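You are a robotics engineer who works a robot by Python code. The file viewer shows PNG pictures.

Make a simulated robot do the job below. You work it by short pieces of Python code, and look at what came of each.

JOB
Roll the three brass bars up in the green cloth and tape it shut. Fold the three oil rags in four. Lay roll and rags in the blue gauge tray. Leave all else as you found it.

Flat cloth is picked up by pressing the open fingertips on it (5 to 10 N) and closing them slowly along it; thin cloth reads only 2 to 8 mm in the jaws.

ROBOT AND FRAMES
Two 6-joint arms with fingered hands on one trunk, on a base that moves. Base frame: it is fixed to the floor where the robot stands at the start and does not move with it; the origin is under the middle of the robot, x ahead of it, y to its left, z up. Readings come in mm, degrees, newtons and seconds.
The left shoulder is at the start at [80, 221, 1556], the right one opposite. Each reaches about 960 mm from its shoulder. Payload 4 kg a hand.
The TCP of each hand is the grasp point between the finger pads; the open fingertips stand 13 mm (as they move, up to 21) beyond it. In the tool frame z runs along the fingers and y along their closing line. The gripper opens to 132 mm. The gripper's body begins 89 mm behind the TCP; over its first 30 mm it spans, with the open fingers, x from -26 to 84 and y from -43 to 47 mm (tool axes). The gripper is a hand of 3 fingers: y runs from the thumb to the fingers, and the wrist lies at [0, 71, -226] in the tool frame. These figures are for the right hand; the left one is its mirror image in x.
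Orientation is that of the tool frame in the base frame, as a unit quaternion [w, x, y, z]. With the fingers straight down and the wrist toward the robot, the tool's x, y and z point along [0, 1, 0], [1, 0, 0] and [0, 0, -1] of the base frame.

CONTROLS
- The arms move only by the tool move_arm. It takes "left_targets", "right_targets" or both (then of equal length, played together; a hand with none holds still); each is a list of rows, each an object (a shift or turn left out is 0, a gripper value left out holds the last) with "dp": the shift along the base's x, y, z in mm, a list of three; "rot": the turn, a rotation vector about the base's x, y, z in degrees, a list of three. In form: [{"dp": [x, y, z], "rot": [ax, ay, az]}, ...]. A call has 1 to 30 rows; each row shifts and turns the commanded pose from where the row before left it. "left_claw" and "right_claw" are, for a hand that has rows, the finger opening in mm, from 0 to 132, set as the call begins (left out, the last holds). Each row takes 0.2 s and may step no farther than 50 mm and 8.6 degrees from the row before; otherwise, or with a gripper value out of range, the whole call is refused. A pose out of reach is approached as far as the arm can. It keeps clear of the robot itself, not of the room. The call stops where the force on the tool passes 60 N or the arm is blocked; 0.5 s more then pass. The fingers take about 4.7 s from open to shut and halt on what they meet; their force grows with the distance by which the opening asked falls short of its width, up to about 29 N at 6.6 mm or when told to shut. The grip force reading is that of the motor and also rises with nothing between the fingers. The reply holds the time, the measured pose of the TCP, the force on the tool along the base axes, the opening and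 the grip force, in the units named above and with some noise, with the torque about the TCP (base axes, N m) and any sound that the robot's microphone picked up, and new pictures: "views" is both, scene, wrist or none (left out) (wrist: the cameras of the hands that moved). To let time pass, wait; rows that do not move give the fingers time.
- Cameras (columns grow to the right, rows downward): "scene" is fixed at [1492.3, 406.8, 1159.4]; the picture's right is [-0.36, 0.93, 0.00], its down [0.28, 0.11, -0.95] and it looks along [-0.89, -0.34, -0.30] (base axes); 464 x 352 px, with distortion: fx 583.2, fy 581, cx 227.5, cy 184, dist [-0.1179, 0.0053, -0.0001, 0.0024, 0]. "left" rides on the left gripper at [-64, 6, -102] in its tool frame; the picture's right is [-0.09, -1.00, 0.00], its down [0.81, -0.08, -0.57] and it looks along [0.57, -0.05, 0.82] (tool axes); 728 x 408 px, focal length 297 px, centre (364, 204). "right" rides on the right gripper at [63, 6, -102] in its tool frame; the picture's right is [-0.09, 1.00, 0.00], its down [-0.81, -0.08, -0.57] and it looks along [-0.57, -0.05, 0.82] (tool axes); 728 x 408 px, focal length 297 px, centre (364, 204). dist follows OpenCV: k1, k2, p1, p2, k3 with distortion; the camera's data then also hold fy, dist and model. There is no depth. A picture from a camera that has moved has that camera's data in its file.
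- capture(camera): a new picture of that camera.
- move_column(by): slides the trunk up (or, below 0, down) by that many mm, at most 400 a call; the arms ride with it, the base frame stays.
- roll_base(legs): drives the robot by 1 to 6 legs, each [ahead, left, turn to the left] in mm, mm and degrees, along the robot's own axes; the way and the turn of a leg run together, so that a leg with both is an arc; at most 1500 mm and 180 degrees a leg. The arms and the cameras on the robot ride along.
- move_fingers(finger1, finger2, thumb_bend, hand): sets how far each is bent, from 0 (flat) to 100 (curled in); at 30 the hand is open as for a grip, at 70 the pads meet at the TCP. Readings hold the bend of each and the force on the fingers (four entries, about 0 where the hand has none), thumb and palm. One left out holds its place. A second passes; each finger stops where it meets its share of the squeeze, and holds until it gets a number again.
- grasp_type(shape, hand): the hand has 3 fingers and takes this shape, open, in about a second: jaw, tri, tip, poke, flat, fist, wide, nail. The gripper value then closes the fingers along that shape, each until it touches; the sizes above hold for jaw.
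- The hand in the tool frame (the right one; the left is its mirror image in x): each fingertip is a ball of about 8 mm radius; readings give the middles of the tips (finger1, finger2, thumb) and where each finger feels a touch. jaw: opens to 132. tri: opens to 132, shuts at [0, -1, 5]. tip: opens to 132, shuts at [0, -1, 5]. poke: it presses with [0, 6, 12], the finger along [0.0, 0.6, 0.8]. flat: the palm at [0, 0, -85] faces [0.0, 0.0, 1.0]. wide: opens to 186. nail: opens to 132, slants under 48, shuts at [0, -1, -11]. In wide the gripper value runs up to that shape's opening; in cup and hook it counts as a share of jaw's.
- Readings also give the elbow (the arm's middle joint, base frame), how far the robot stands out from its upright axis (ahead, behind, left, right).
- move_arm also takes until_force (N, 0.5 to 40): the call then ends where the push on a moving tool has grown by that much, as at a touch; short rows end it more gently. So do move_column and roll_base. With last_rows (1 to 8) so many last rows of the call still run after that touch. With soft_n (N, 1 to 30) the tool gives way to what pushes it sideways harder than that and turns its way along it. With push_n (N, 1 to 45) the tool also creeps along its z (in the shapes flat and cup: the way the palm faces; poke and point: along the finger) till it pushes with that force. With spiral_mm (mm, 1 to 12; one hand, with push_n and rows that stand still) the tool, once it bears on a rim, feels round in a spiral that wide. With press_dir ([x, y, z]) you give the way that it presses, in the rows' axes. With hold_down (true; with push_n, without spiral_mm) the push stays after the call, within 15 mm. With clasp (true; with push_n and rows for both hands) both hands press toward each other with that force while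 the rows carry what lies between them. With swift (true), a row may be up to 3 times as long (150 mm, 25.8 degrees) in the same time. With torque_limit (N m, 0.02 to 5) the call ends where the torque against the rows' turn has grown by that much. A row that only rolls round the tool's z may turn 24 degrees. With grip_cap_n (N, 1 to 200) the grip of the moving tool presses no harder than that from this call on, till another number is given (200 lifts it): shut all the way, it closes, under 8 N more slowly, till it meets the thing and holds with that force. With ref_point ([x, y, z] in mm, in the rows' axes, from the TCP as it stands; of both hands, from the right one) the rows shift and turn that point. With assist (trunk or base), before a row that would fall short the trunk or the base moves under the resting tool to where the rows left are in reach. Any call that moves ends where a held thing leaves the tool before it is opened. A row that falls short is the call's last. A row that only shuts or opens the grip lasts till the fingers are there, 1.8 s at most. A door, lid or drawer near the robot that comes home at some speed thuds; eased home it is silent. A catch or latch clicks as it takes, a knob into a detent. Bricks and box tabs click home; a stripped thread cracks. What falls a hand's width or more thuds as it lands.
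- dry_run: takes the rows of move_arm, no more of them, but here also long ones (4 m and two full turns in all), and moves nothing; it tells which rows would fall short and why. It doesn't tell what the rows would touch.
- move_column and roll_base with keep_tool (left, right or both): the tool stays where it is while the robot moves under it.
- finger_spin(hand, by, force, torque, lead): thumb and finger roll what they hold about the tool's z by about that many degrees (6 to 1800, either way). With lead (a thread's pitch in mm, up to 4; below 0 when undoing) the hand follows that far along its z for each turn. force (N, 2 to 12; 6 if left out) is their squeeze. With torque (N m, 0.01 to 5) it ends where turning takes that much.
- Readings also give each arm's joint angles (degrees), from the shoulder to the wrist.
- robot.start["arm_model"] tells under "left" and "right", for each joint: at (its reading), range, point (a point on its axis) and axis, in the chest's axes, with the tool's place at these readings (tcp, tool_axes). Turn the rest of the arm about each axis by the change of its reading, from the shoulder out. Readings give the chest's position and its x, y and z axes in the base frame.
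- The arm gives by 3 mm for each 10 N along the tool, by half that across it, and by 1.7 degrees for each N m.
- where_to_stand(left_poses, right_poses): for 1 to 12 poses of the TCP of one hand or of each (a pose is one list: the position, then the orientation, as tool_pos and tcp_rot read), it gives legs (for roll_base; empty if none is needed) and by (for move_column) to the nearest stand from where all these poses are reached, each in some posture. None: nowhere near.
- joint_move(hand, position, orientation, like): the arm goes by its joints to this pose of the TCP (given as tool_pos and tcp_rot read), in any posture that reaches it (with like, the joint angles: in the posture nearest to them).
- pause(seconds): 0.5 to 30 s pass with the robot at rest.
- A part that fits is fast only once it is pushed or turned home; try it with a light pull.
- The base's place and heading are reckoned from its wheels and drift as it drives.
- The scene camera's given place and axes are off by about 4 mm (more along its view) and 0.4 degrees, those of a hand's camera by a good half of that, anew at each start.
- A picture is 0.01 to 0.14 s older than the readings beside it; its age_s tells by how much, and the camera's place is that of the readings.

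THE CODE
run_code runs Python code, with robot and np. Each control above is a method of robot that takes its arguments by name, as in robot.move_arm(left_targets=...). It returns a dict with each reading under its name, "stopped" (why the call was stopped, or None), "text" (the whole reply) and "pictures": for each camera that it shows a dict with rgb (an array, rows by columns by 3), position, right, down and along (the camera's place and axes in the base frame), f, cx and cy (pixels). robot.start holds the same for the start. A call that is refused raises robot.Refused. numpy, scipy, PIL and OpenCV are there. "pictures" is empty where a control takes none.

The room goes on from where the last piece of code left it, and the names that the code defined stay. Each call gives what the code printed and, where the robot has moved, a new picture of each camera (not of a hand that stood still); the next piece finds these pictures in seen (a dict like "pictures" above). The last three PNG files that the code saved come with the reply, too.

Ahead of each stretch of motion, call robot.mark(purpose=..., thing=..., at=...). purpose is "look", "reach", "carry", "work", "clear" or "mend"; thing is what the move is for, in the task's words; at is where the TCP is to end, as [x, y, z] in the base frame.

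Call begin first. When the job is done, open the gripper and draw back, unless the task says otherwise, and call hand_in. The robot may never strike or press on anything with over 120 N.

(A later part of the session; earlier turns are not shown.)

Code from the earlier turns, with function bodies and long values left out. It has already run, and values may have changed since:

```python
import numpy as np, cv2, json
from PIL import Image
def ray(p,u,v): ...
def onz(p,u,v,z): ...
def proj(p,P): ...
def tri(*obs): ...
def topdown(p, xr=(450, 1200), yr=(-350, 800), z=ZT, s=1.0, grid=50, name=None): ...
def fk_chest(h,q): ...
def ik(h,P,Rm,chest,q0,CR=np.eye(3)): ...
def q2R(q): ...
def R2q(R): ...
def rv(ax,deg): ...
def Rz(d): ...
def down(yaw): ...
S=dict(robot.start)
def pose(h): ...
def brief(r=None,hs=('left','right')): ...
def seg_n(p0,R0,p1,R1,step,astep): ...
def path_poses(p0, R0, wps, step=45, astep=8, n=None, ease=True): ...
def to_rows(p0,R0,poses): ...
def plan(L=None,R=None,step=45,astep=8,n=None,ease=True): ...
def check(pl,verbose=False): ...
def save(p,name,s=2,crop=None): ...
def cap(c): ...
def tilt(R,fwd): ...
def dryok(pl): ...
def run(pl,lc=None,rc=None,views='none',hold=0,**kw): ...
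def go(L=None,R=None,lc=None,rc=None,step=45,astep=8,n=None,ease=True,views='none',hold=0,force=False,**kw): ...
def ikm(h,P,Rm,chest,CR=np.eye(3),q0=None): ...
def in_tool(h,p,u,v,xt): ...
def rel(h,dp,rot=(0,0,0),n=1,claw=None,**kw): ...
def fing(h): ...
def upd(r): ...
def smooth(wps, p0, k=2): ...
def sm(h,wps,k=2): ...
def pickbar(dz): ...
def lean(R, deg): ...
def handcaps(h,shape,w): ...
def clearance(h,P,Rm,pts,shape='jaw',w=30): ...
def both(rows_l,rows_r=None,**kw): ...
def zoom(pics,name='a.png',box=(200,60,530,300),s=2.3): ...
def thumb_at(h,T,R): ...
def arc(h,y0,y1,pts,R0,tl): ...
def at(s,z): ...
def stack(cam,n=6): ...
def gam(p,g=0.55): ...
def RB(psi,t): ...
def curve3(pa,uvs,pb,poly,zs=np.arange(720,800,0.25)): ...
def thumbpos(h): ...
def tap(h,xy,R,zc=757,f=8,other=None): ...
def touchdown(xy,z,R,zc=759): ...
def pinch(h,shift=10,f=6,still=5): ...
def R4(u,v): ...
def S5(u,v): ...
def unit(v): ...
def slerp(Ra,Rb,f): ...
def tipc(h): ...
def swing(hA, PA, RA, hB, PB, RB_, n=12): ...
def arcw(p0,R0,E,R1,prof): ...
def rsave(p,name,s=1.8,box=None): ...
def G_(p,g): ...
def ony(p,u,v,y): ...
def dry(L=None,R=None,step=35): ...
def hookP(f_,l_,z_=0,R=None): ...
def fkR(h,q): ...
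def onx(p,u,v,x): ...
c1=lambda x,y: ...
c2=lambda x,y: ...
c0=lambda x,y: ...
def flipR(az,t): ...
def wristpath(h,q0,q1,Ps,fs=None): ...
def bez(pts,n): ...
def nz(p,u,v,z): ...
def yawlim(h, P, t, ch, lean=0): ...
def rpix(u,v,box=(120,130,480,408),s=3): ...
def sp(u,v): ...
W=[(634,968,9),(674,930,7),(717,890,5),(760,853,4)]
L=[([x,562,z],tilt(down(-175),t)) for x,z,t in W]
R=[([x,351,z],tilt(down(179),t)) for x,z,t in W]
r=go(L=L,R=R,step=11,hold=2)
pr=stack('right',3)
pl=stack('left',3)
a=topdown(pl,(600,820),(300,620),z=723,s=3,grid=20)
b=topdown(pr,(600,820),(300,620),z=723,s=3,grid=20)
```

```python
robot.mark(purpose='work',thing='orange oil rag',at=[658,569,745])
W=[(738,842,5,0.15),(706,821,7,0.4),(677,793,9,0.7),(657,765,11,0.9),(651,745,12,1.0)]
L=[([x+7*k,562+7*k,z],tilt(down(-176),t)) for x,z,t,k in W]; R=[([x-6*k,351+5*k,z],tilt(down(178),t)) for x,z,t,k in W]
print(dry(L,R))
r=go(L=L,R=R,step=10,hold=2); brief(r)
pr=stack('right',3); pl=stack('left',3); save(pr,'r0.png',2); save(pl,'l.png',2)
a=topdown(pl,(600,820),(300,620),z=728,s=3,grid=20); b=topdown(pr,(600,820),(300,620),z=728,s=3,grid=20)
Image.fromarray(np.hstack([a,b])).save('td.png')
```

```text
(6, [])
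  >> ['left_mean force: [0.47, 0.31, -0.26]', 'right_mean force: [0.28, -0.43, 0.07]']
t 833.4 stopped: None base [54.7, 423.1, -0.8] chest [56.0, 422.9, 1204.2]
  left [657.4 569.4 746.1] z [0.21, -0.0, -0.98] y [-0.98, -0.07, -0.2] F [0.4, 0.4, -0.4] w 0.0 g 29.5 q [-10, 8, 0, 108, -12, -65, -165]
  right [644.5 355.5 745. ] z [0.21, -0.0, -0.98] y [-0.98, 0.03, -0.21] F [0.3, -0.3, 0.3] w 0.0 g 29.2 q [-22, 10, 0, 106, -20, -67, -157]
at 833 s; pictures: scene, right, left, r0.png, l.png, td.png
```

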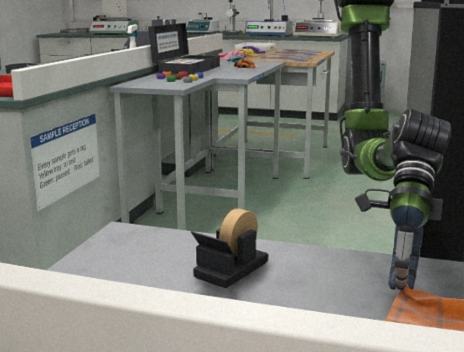

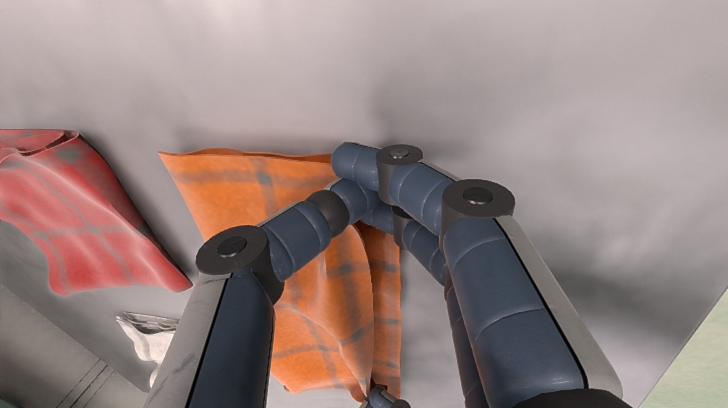

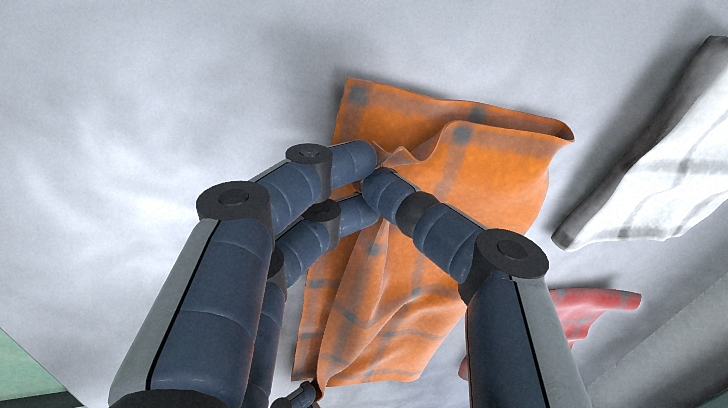

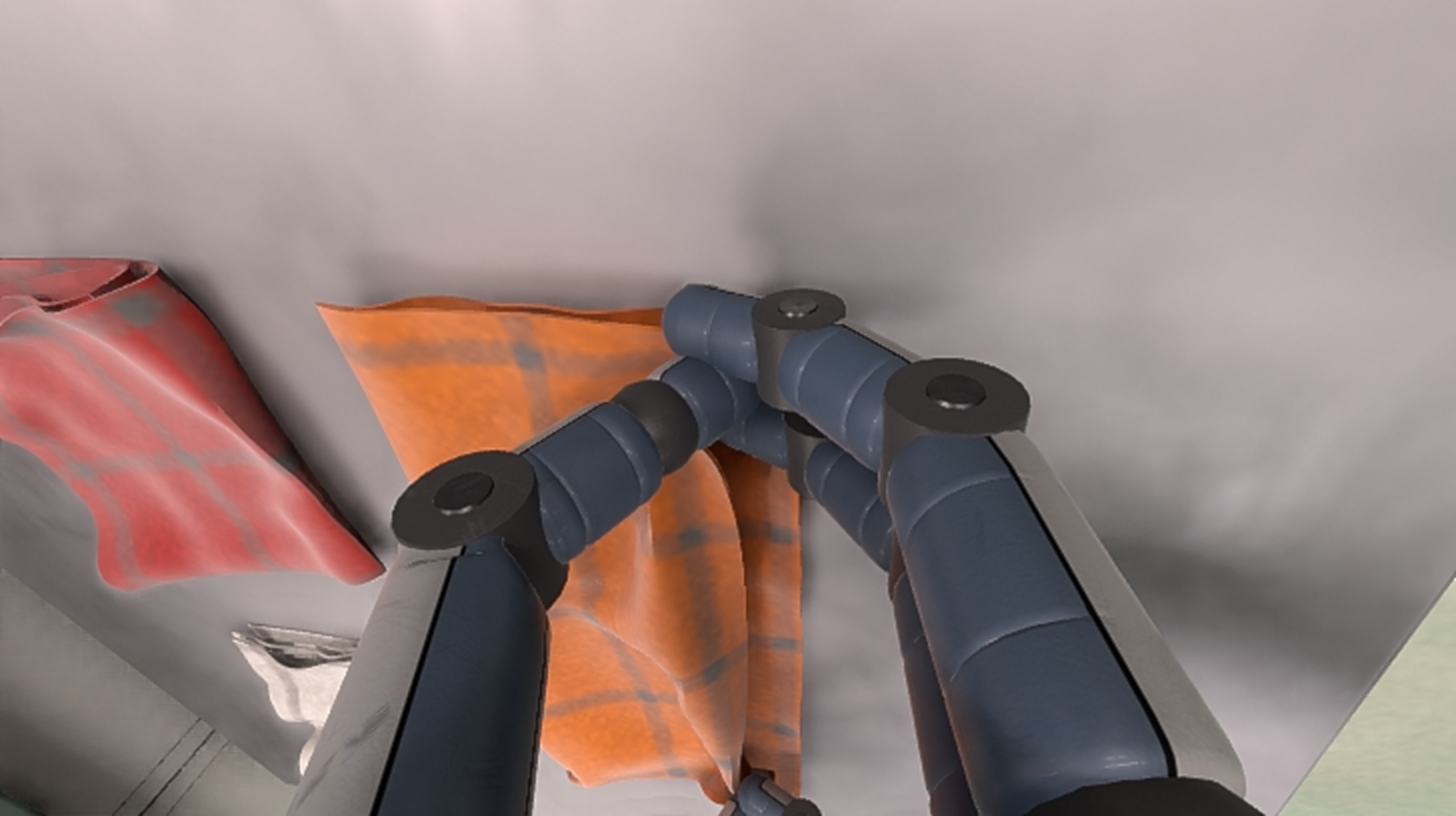

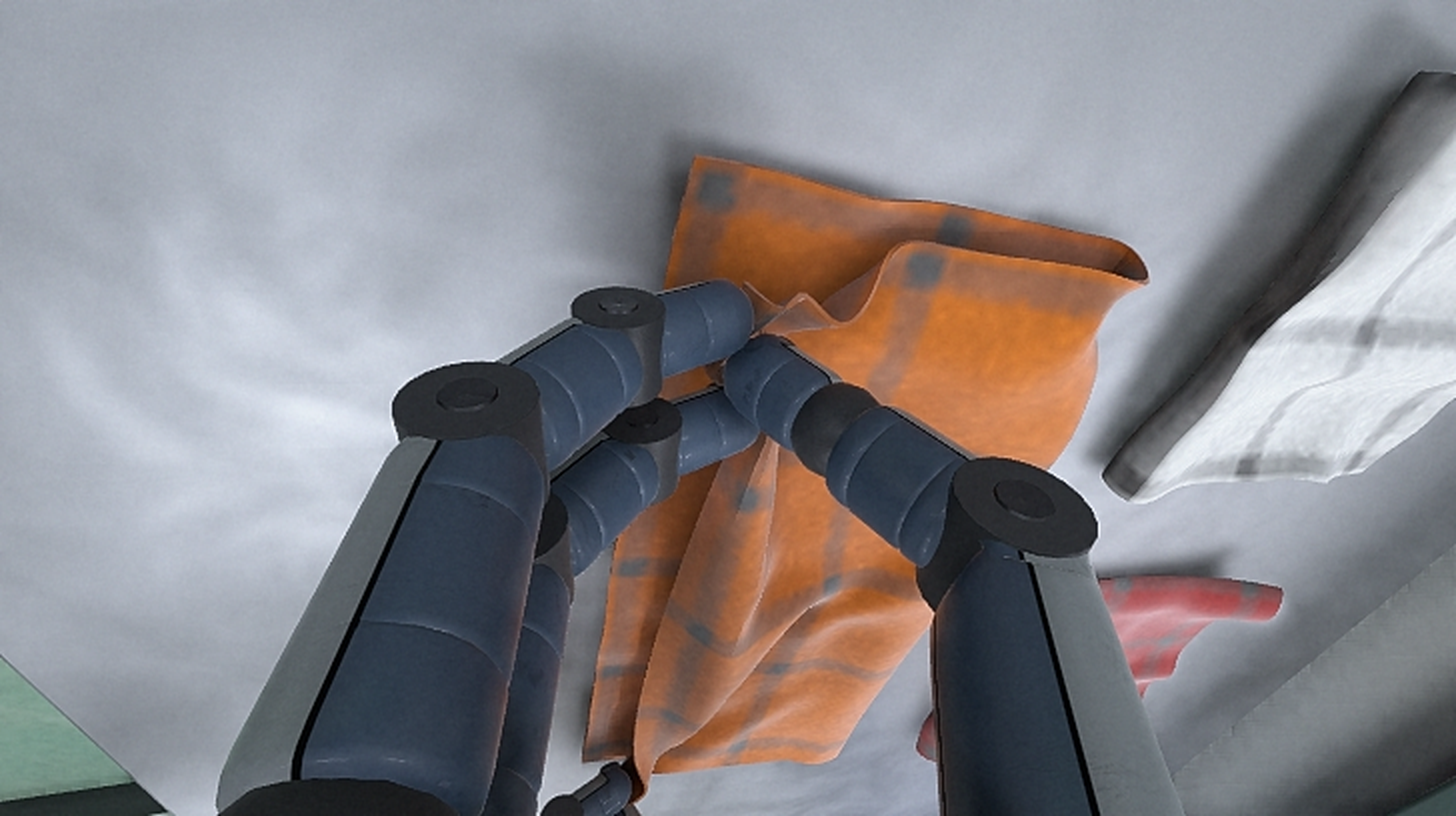

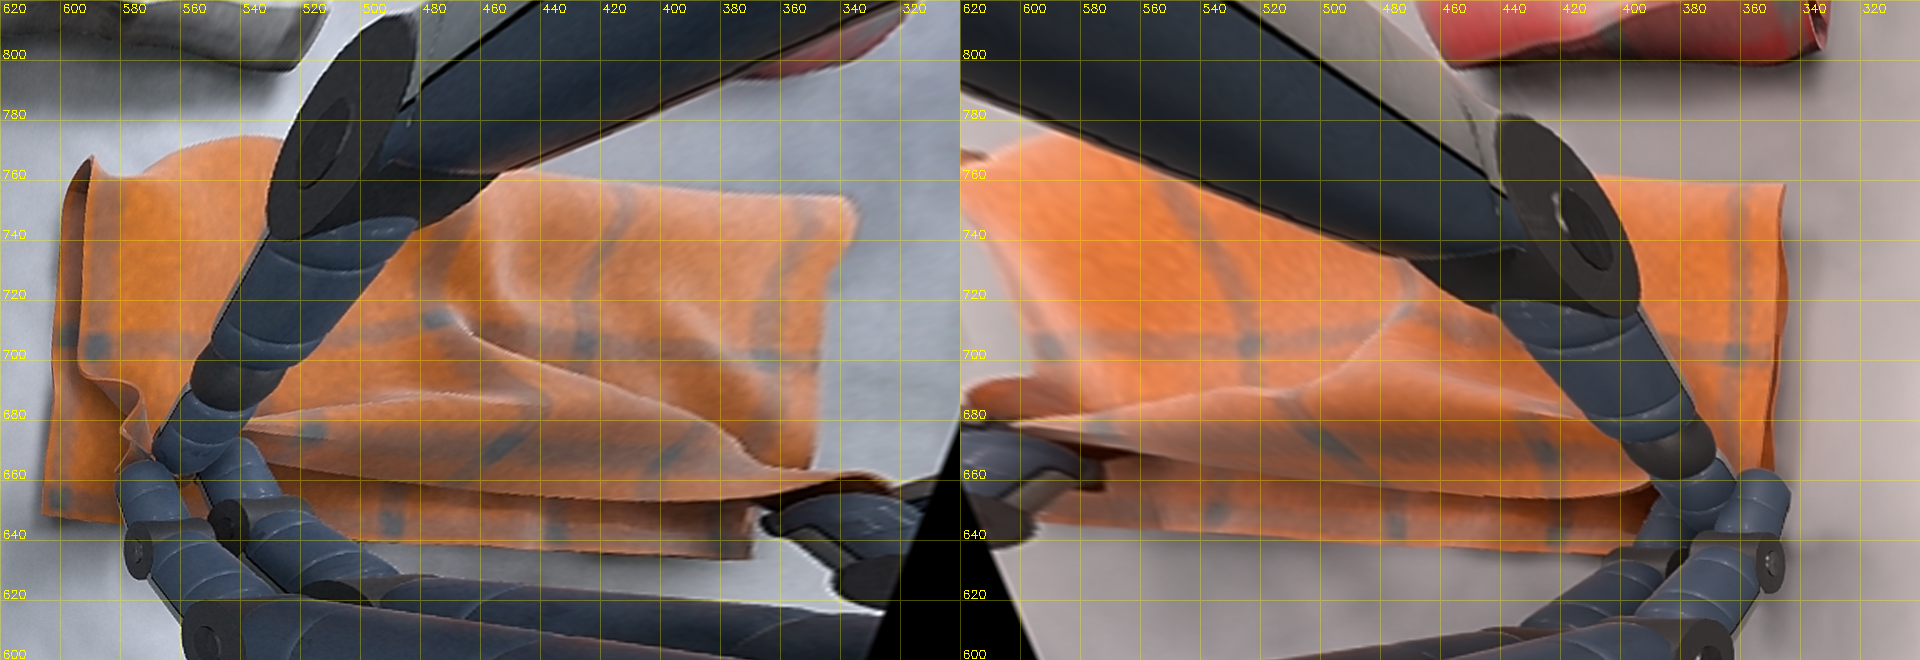

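```python
robot.mark(purpose='clear',thing='orange oil rag',at=[622,575,785])
r=both([[-1,1,0]]*4,[[-1,-0.5,0]]*4,left_claw=34,right_claw=34)
L=[([638,575,747],tilt(down(-176),9)),([620,577,752],tilt(down(-176),7)),([618,575,785],tilt(down(-176),5))]
R=[([626,353,747],tilt(down(178),9)),([610,352,752],tilt(down(178),7)),([612,345,785],tilt(down(178),5))]
r=go(L=L,R=R,step=12,hold=1); brief(r)
pr=stack('right',3); pl=stack('left',3); save(pr,'r0.png',2); save(pl,'l.png',2)
a=topdown(pl,(600,820),(300,620),z=728,s=3,grid=20); b=topdown(pr,(600,820),(300,620),z=728,s=3,grid=20)
Image.fromarray(np.hstack([a,b])).save('td.png')
```

```text
t 836.5 stopped: None base [54.7, 423.1, -0.8] chest [56.1, 422.9, 1204.2]
  left [617.6 576.  784.7] z [0.09, 0.0, -1.0] y [-0.99, -0.07, -0.09] F [0.3, 0.6, -0.3] w 35.5 g 0.0 q [-10, 9, 0, 116, -10, -81, -168]
  right [612.1 344.8 785.4] z [0.09, -0.0, -1.0] y [-1.0, 0.04, -0.09] F [-0.3, 0.0, -0.1] w 35.3 g 0.0 q [-21, 11, 0, 113, -16, -82, -161]
at 836 s; pictures: scene, right, left, r0.png, l.png, td.png
```

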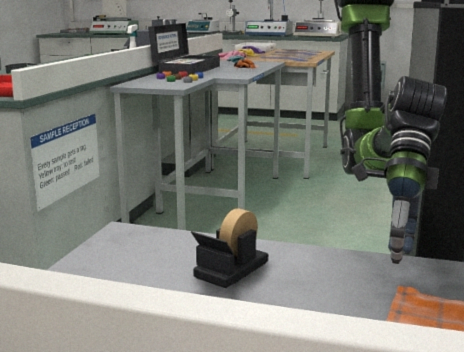

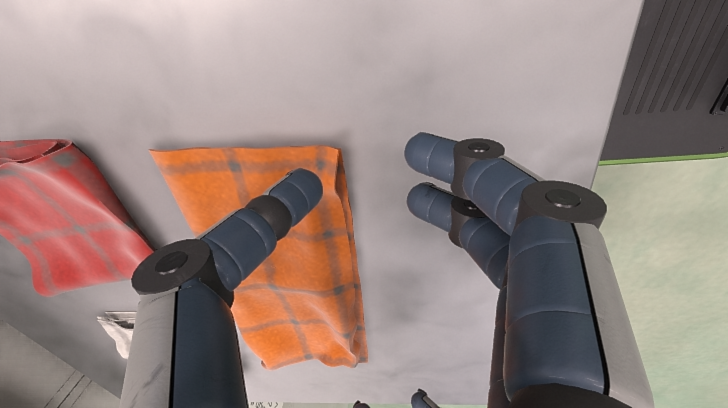

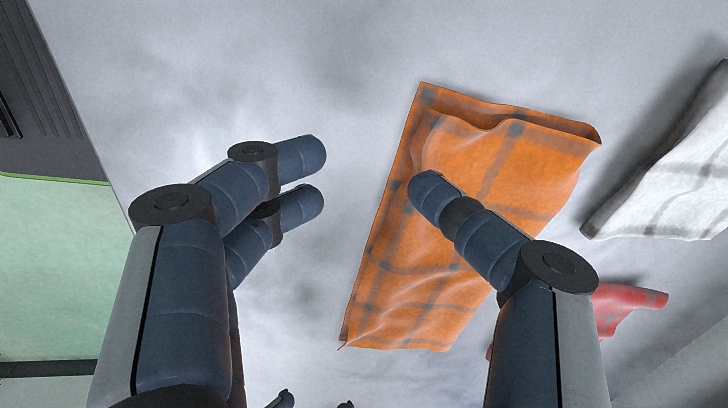

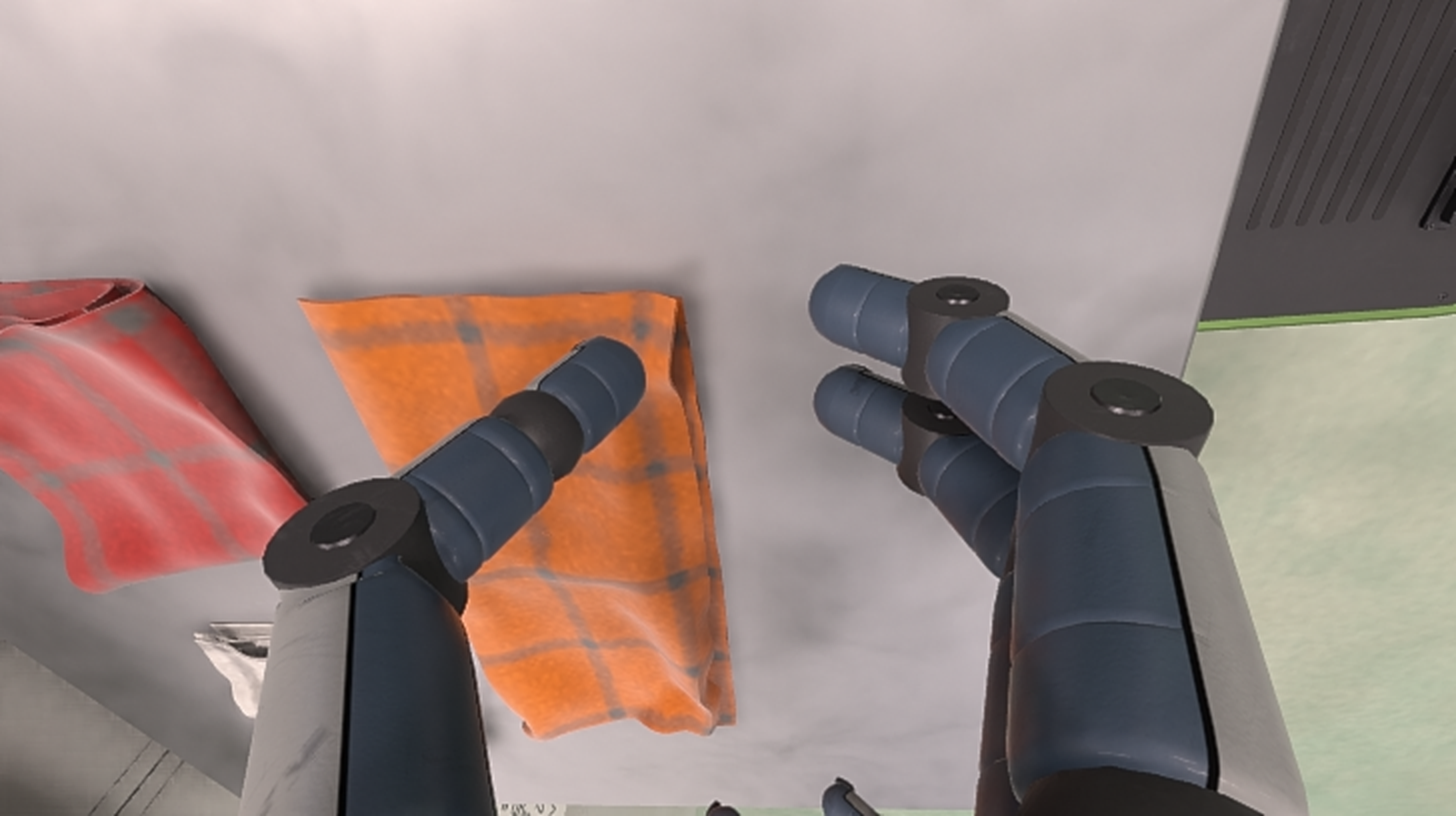

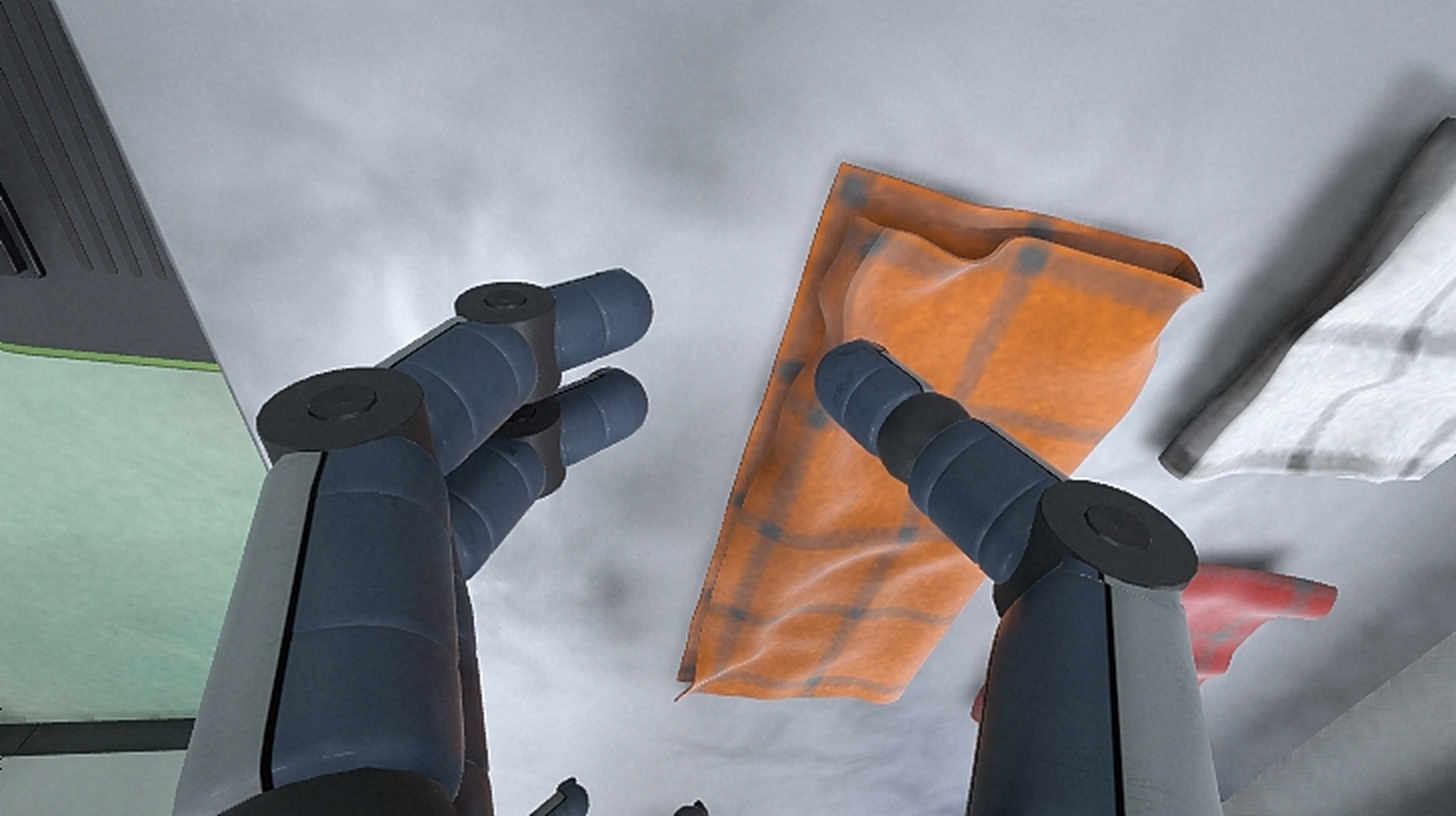

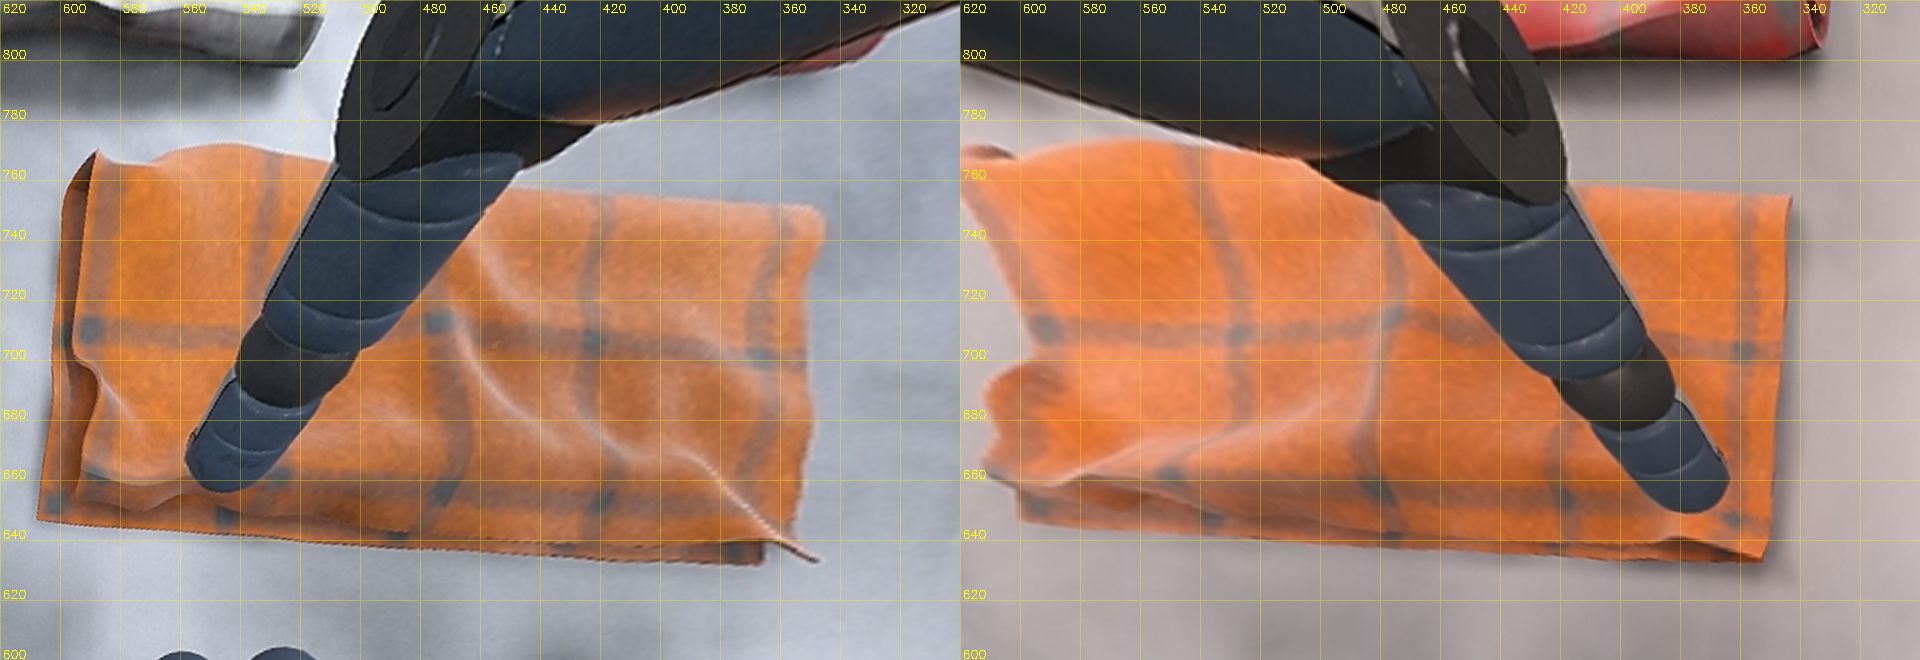

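```python
robot.mark(purpose='reach',thing='orange oil rag',at=[704,476,740])
L=[([640,555,790],tilt(down(-155),3)),([685,505,782],down(-115)),([704,476,758],down(-95))]
R=[([640,300,815],rv([1,0,0],5)@tilt(down(174),6)),([700,215,865],rv([1,0,0],14)@tilt(down(168),8))]
print(dry(L,R))
r=go(L=L,R=R,lc=36,hold=1); brief(r)
pl=stack('left',3); pr=stack('right',3)
a=topdown(pl,(600,800),(320,630),z=727,s=3.2,grid=20,name='td.png')
```

```text
(12, [])
t 839.3 stopped: None base [54.7, 423.1, -0.8] chest [57.3, 421.9, 1204.2]
  left [704.8 475.  757.8] z [0.0, 0.01, -1.0] y [-0.09, -1.0, -0.01] F [0.0, 0.7, -0.2] w 35.8 g 0.1 q [-22, 39, 0, 65, -42, -112, -85]
  right [699.9 214.9 864. ] z [0.13, 0.25, -0.96] y [-0.97, 0.23, -0.08] F [-0.9, 0.4, 0.5] w 35.3 g 0.0 q [2, 24, 0, 108, 4, -85, -163]
at 839 s; pictures: scene, right, left, td.png
```

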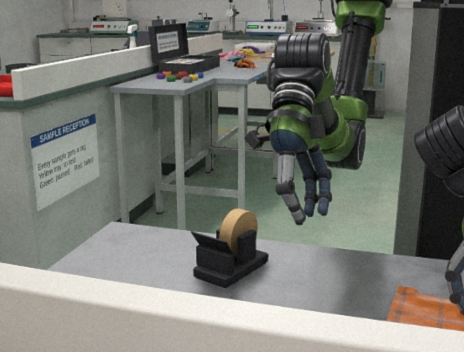

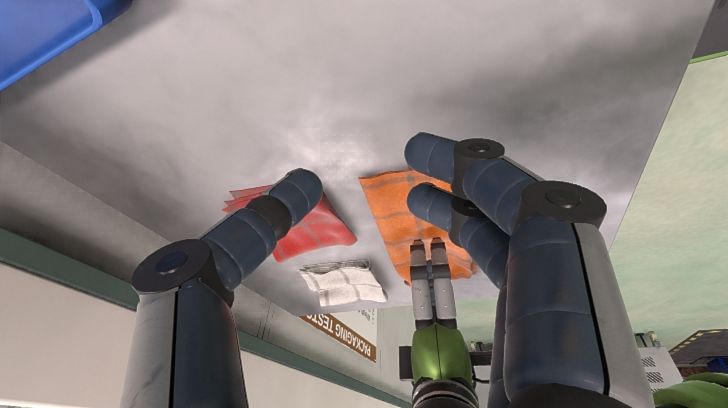

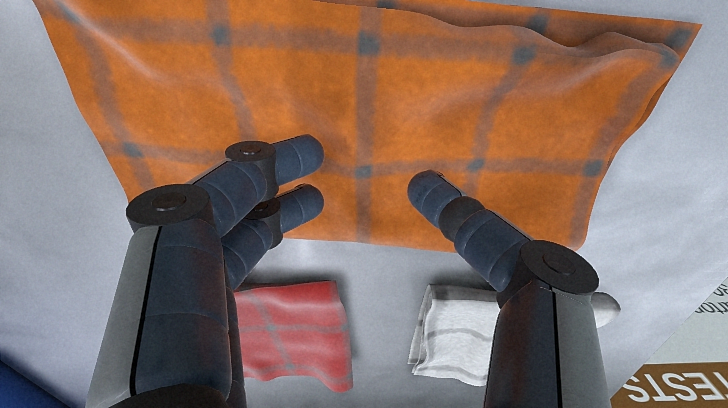

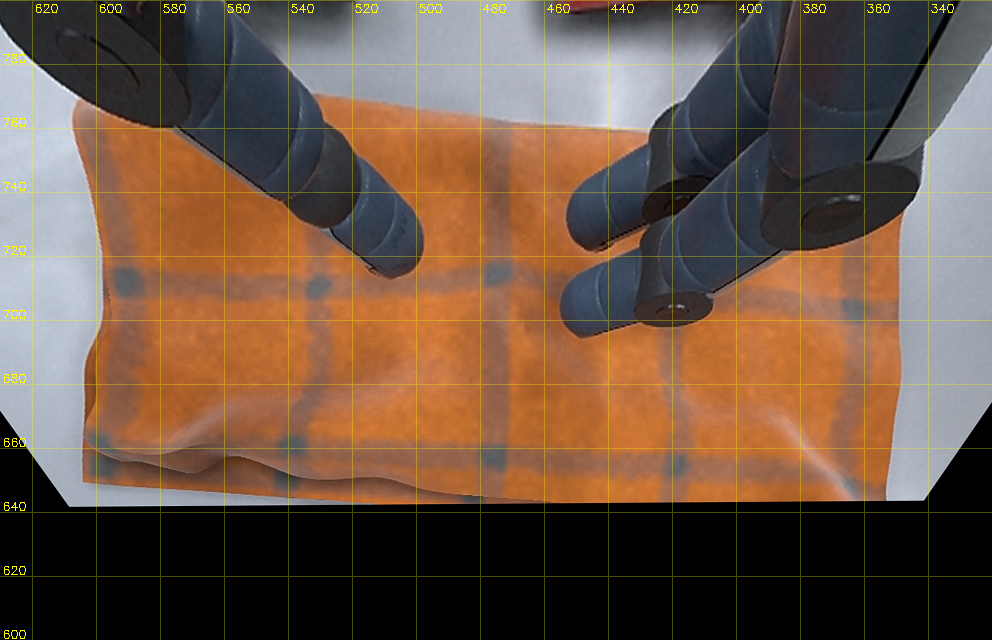

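```python
r=go(L=[([704,476,739.5],down(-93))],lc=41,n=3); brief(r,['left'])
pinch('left',shift=0,f=8,still=8)
pl=stack('left',2); pr=stack('right',3)
save(pl,'l.png',2)
a=topdown(pl,(620,800),(330,620),z=727,s=3.3,grid=10,name='td.png')
```

```text
t 840.4 stopped: None base [54.7, 423.1, -0.8] chest [57.3, 421.9, 1204.2]
  left [704.2 475.9 739.6] z [-0.0, -0.0, -1.0] y [-0.05, -1.0, 0.0] F [-0.3, 0.5, 0.2] w 41.2 g 0.1 q [-22, 39, 0, 62, -40, -111, -82]
  pressed [704.1 475.5 734.9] [-2.1, 1.0, 12.8]
t 846.5 stopped: None base [54.7, 423.1, -0.8] chest [56.3, 421.8, 1204.2]
  left [704.3 475.  735.4] z [0.01, -0.0, -1.0] y [-0.05, -1.0, 0.0] F [-1.1, 0.7, 7.7] w 0.0 g 29.5 q [-22, 39, 0, 61, -40, -110, -81]
   tips [[-12.9, 4.8, 5.0], [12.4, 4.1, 4.9], [-0.2, -10.2, 3.3]] ff [0.1, 0.0, 0.1, 0.1, 0.0, 0.1] touch None T [-0.09, -0.06, -0.02]
at 847 s; pictures: scene, left, l.png, td.png
```

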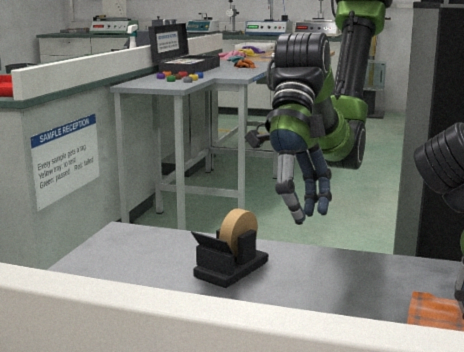

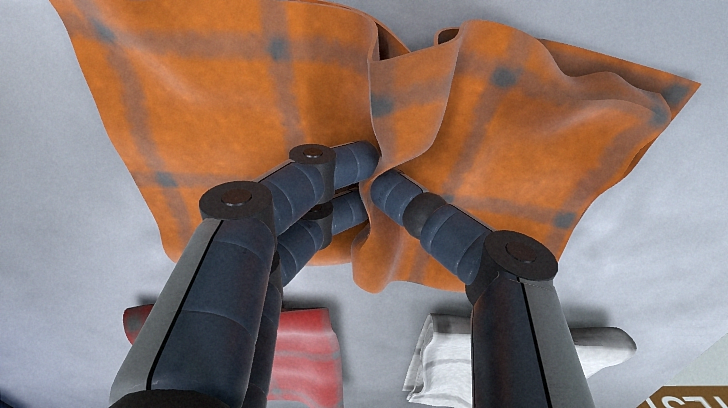

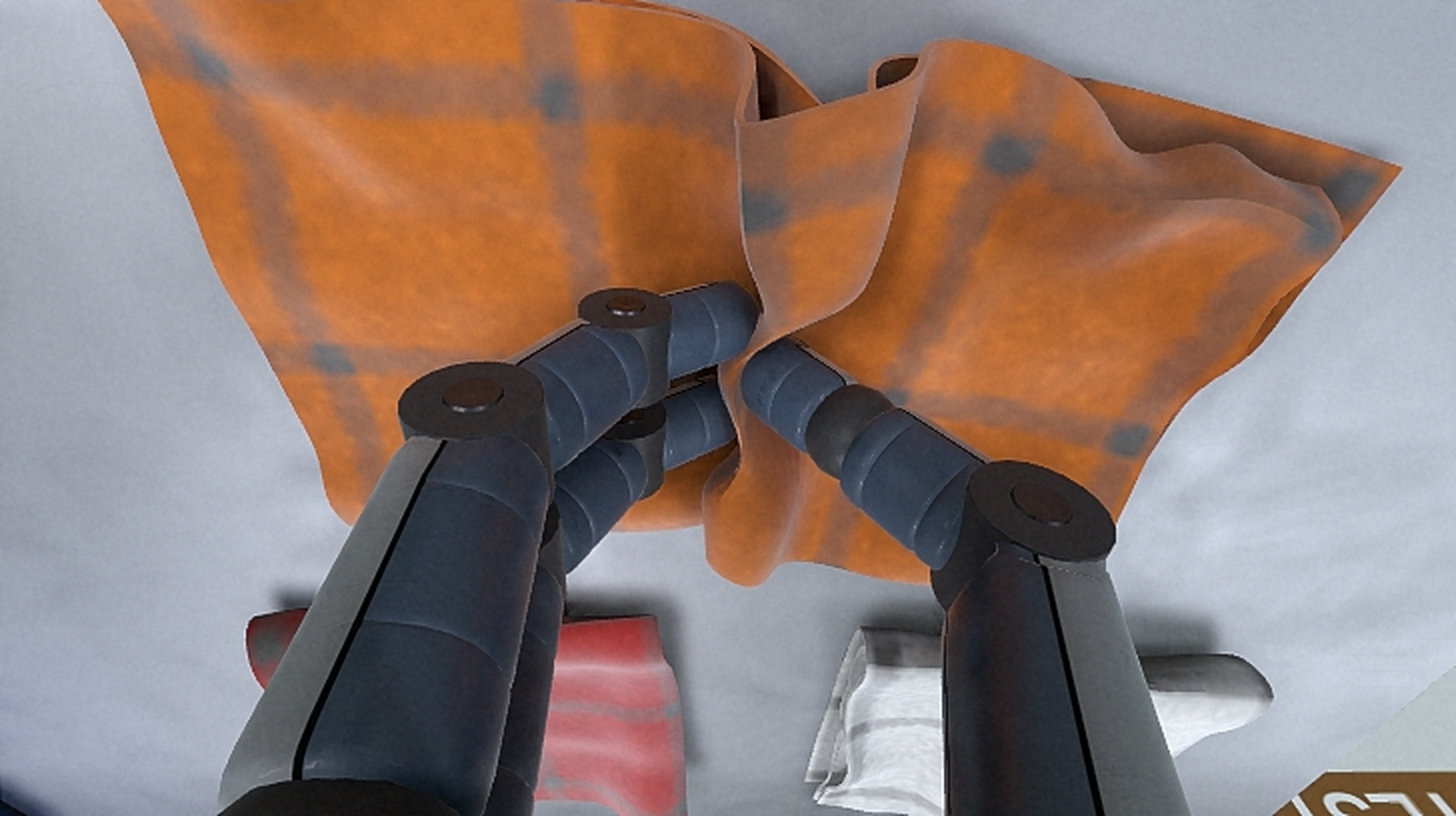

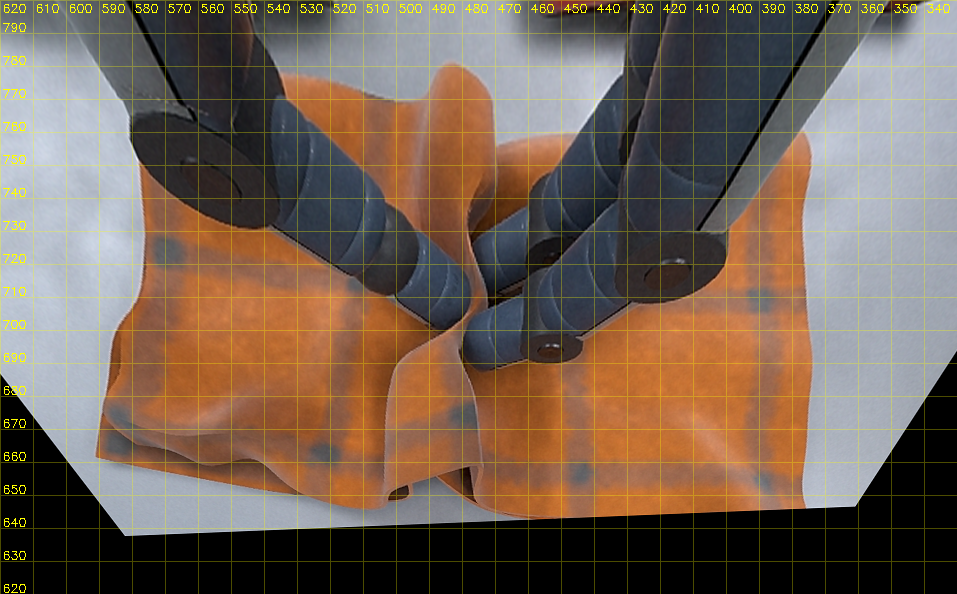

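```python
robot.mark(purpose='work',thing='orange oil rag',at=[830,420,895])
L=[([706,475,778],tilt(down(-97),2)),([712,474,822],tilt(down(-106),7)),([732,468,862],tilt(down(-124),10)),([775,450,888],tilt(down(-152),12)),([830,420,895],tilt(down(-176),14))]
R=[([720,195,900],rv([1,0,0],22)@tilt(down(168),9))]
print(dry(L,R))
r=go(L=L,R=R,step=20,astep=6.5,hold=3); brief(r)
pl=stack('left',3); pr=stack('right',3); ps=stack('scene',5)
rsave(pr,'r.png',4,(150,170,450,408)); save(pl,'l.png',2); save(ps,'s.png',6,crop=(354,220,464,345))
```

```text
(13, [])
  >> ['left_mean force: [0.24, 0.9, -0.71]', 'right_mean force: [-1.25, 0.47, 0.07]']
t 851.3 stopped: None base [54.7, 423.1, -0.8] chest [57.6, 421.7, 1204.2]
  left [829.3 421.1 890.6] z [0.24, 0.01, -0.97] y [-0.97, -0.07, -0.24] F [0.4, 1.0, -0.9] w 0.0 g 29.1 q [-21, 45, 0, 74, -22, -68, -155]
  right [720.4 195.7 899.3] z [0.16, 0.37, -0.91] y [-0.97, 0.25, -0.07] F [-1.1, 0.7, 0.7] w 35.3 g 0.0 q [8, 29, 0, 105, 13, -86, -161]
at 852 s; pictures: scene, right, left, r.png, l.png, s.png
```

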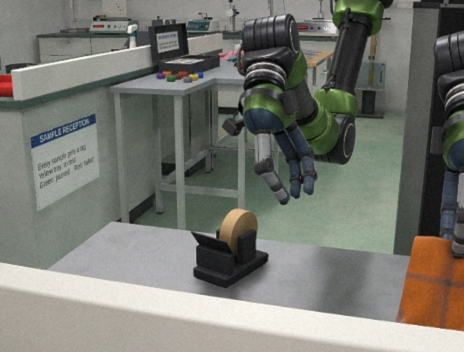

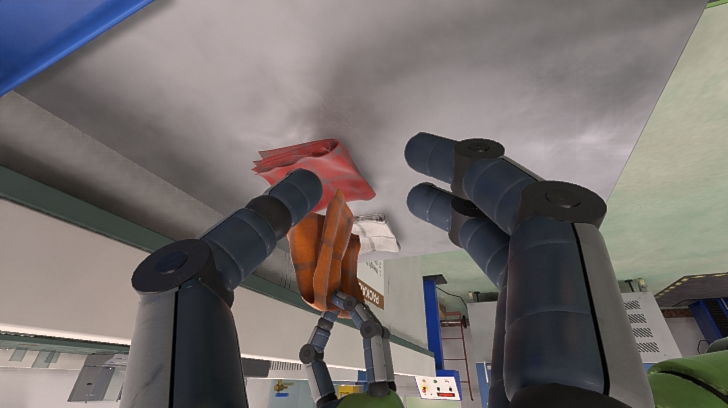

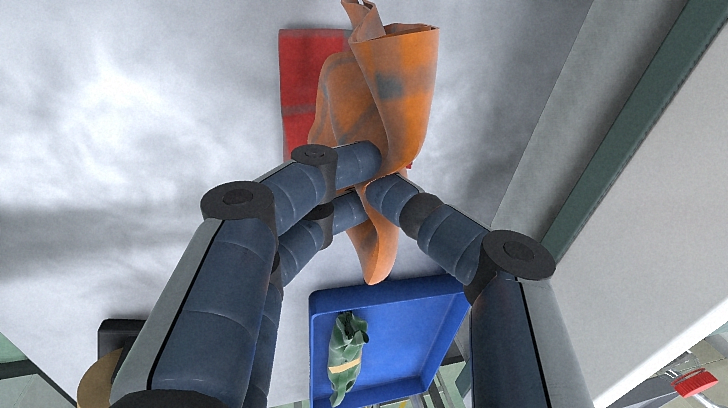

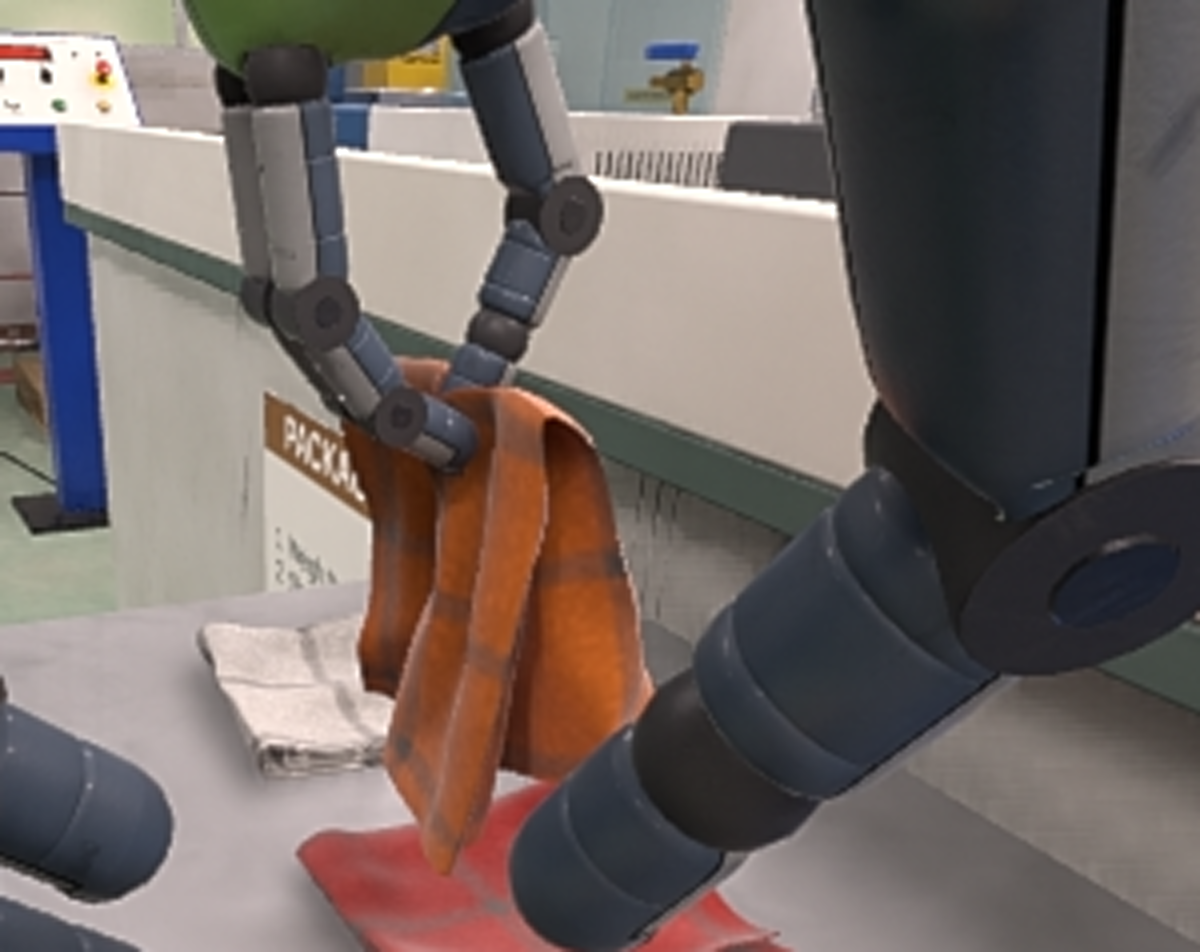

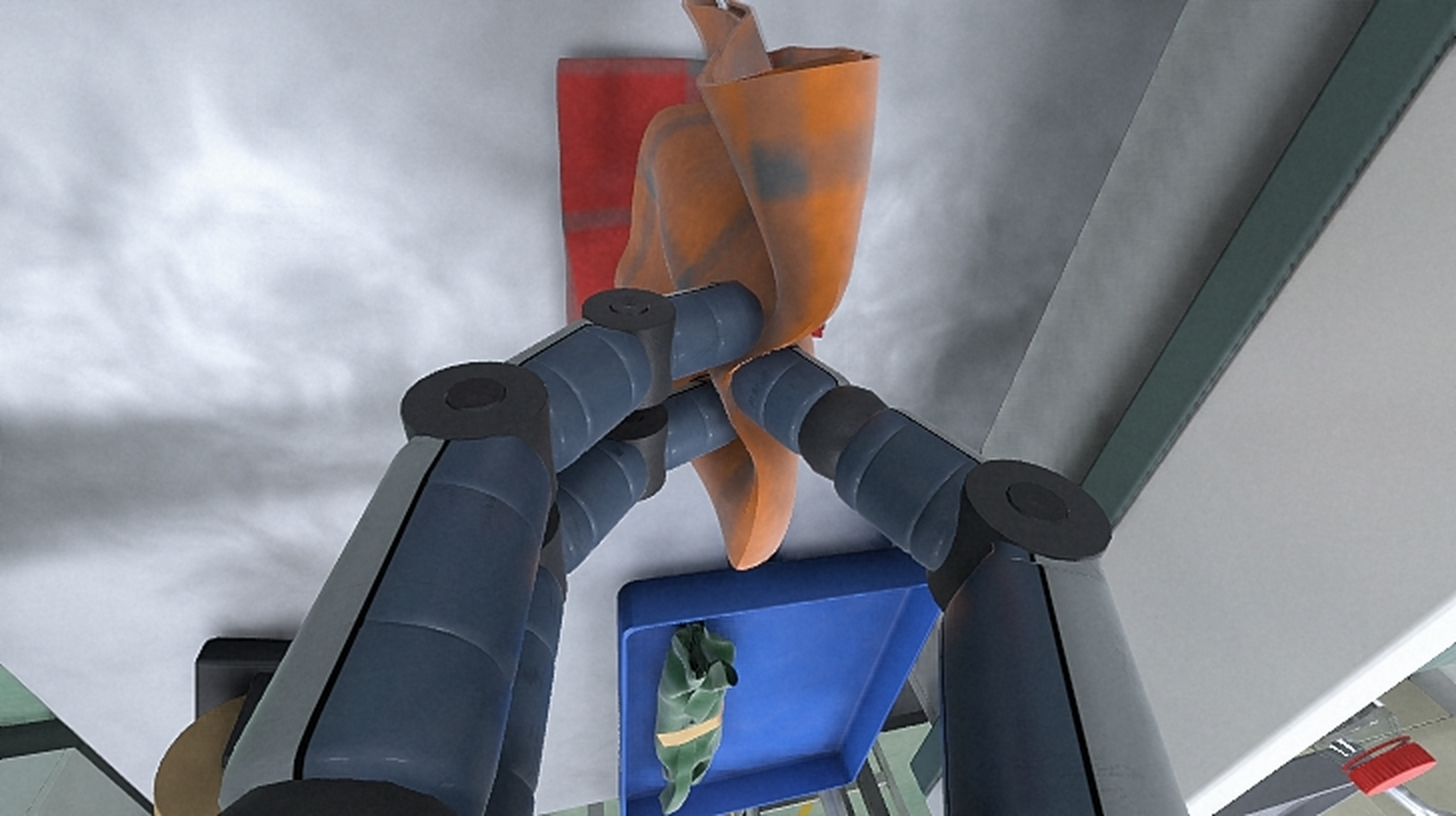

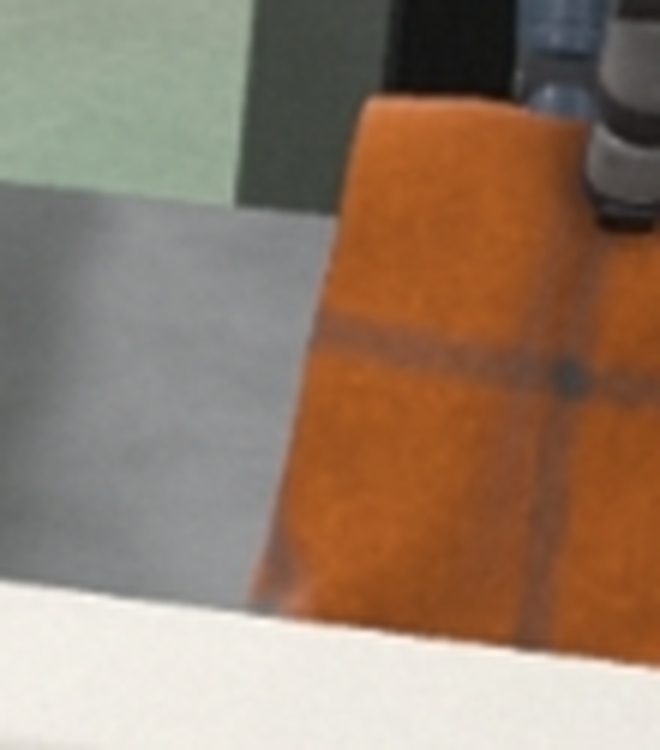

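```python
def fakecam(p,R):
    return dict(position=np.array(p)+R@[-64,6,-102],right=R@np.array([-0.09,-1,0]),down=R@np.array([0.81,-0.08,-0.57]),along=R@np.array([0.57,-0.05,0.82]),f=297,cx=364,cy=204)
def hit(c,u,v,z):
    d=c['along']+c['right']*(u-364)/297+c['down']*(v-204)/297; return (c['position']+d*(z-c['position'][2])/d[2]).round()
c=fakecam([878.9,216.6,988.7],tilt(down(-167),15))
print('bin base',hit(c,45,325,0),'rim',hit(c,27,383,300))
print('cart corner',[hit(c,375,345,z) for z in (700,800,850)])
c2=fakecam([1045.1,-19.1,888],tilt(down(-176),15))
print('cart corner',[hit(c2,362,340,z) for z in (700,800,850)])
print(S['stands out'])
```

```text
bin base [   29. -1423.     0.] rim [  116. -1353.   300.]
cart corner [array([1235., -496.,  700.]), array([1129., -293.,  800.]), array([1077., -192.,  850.])]
cart corner [array([1170., -483.,  700.]), array([1113., -297.,  800.]), array([1085., -204.,  850.])]
[820.0, 290.0, 310.0, 350.0]
at 852 s; pictures: none, as the robot has not moved
```

```python
robot.mark(purpose='carry',thing='orange oil rag',at=[974,-75,891])
r=upd(robot.roll_base(legs=[[152,-494,0]])); brief(r)
print([l for l in r['text'].split('\n') if not any(l.startswith(k) for k in robot.start.keys())])
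r=upd(robot.pause(seconds=0.5))
pl=stack('left',3); pr=stack('right',3)
rsave(pr,'r.png',2); save(pl,'l.png',2)
a=topdown(pl,(800,1160),(-230,230),z=759,s=2,grid=20); b=topdown(pr,(800,1160),(-230,230),z=759,s=2,grid=20)
Image.fromarray(np.hstack([a,b])).save('td.png')
```

```text
t 855.0 stopped: None base [199.6, -53.5, -0.7] chest [203.4, -55.4, 1204.2]
  left [975.2 -55.8 890.5] z [0.24, 0.01, -0.97] y [-0.97, -0.07, -0.24] F [0.3, 1.0, -0.8] w 0.0 g 29.1 q [-21, 45, 0, 73, -22, -68, -155]
  right [ 866.2 -280.7  899.2] z [0.16, 0.37, -0.91] y [-0.97, 0.25, -0.07] F [-1.4, -0.3, 0.5] w 35.3 g 0.0 q [8, 29, 0, 105, 13, -86, -161]
[]
at 856 s; pictures: scene, right, left, r.png, l.png, td.png
```

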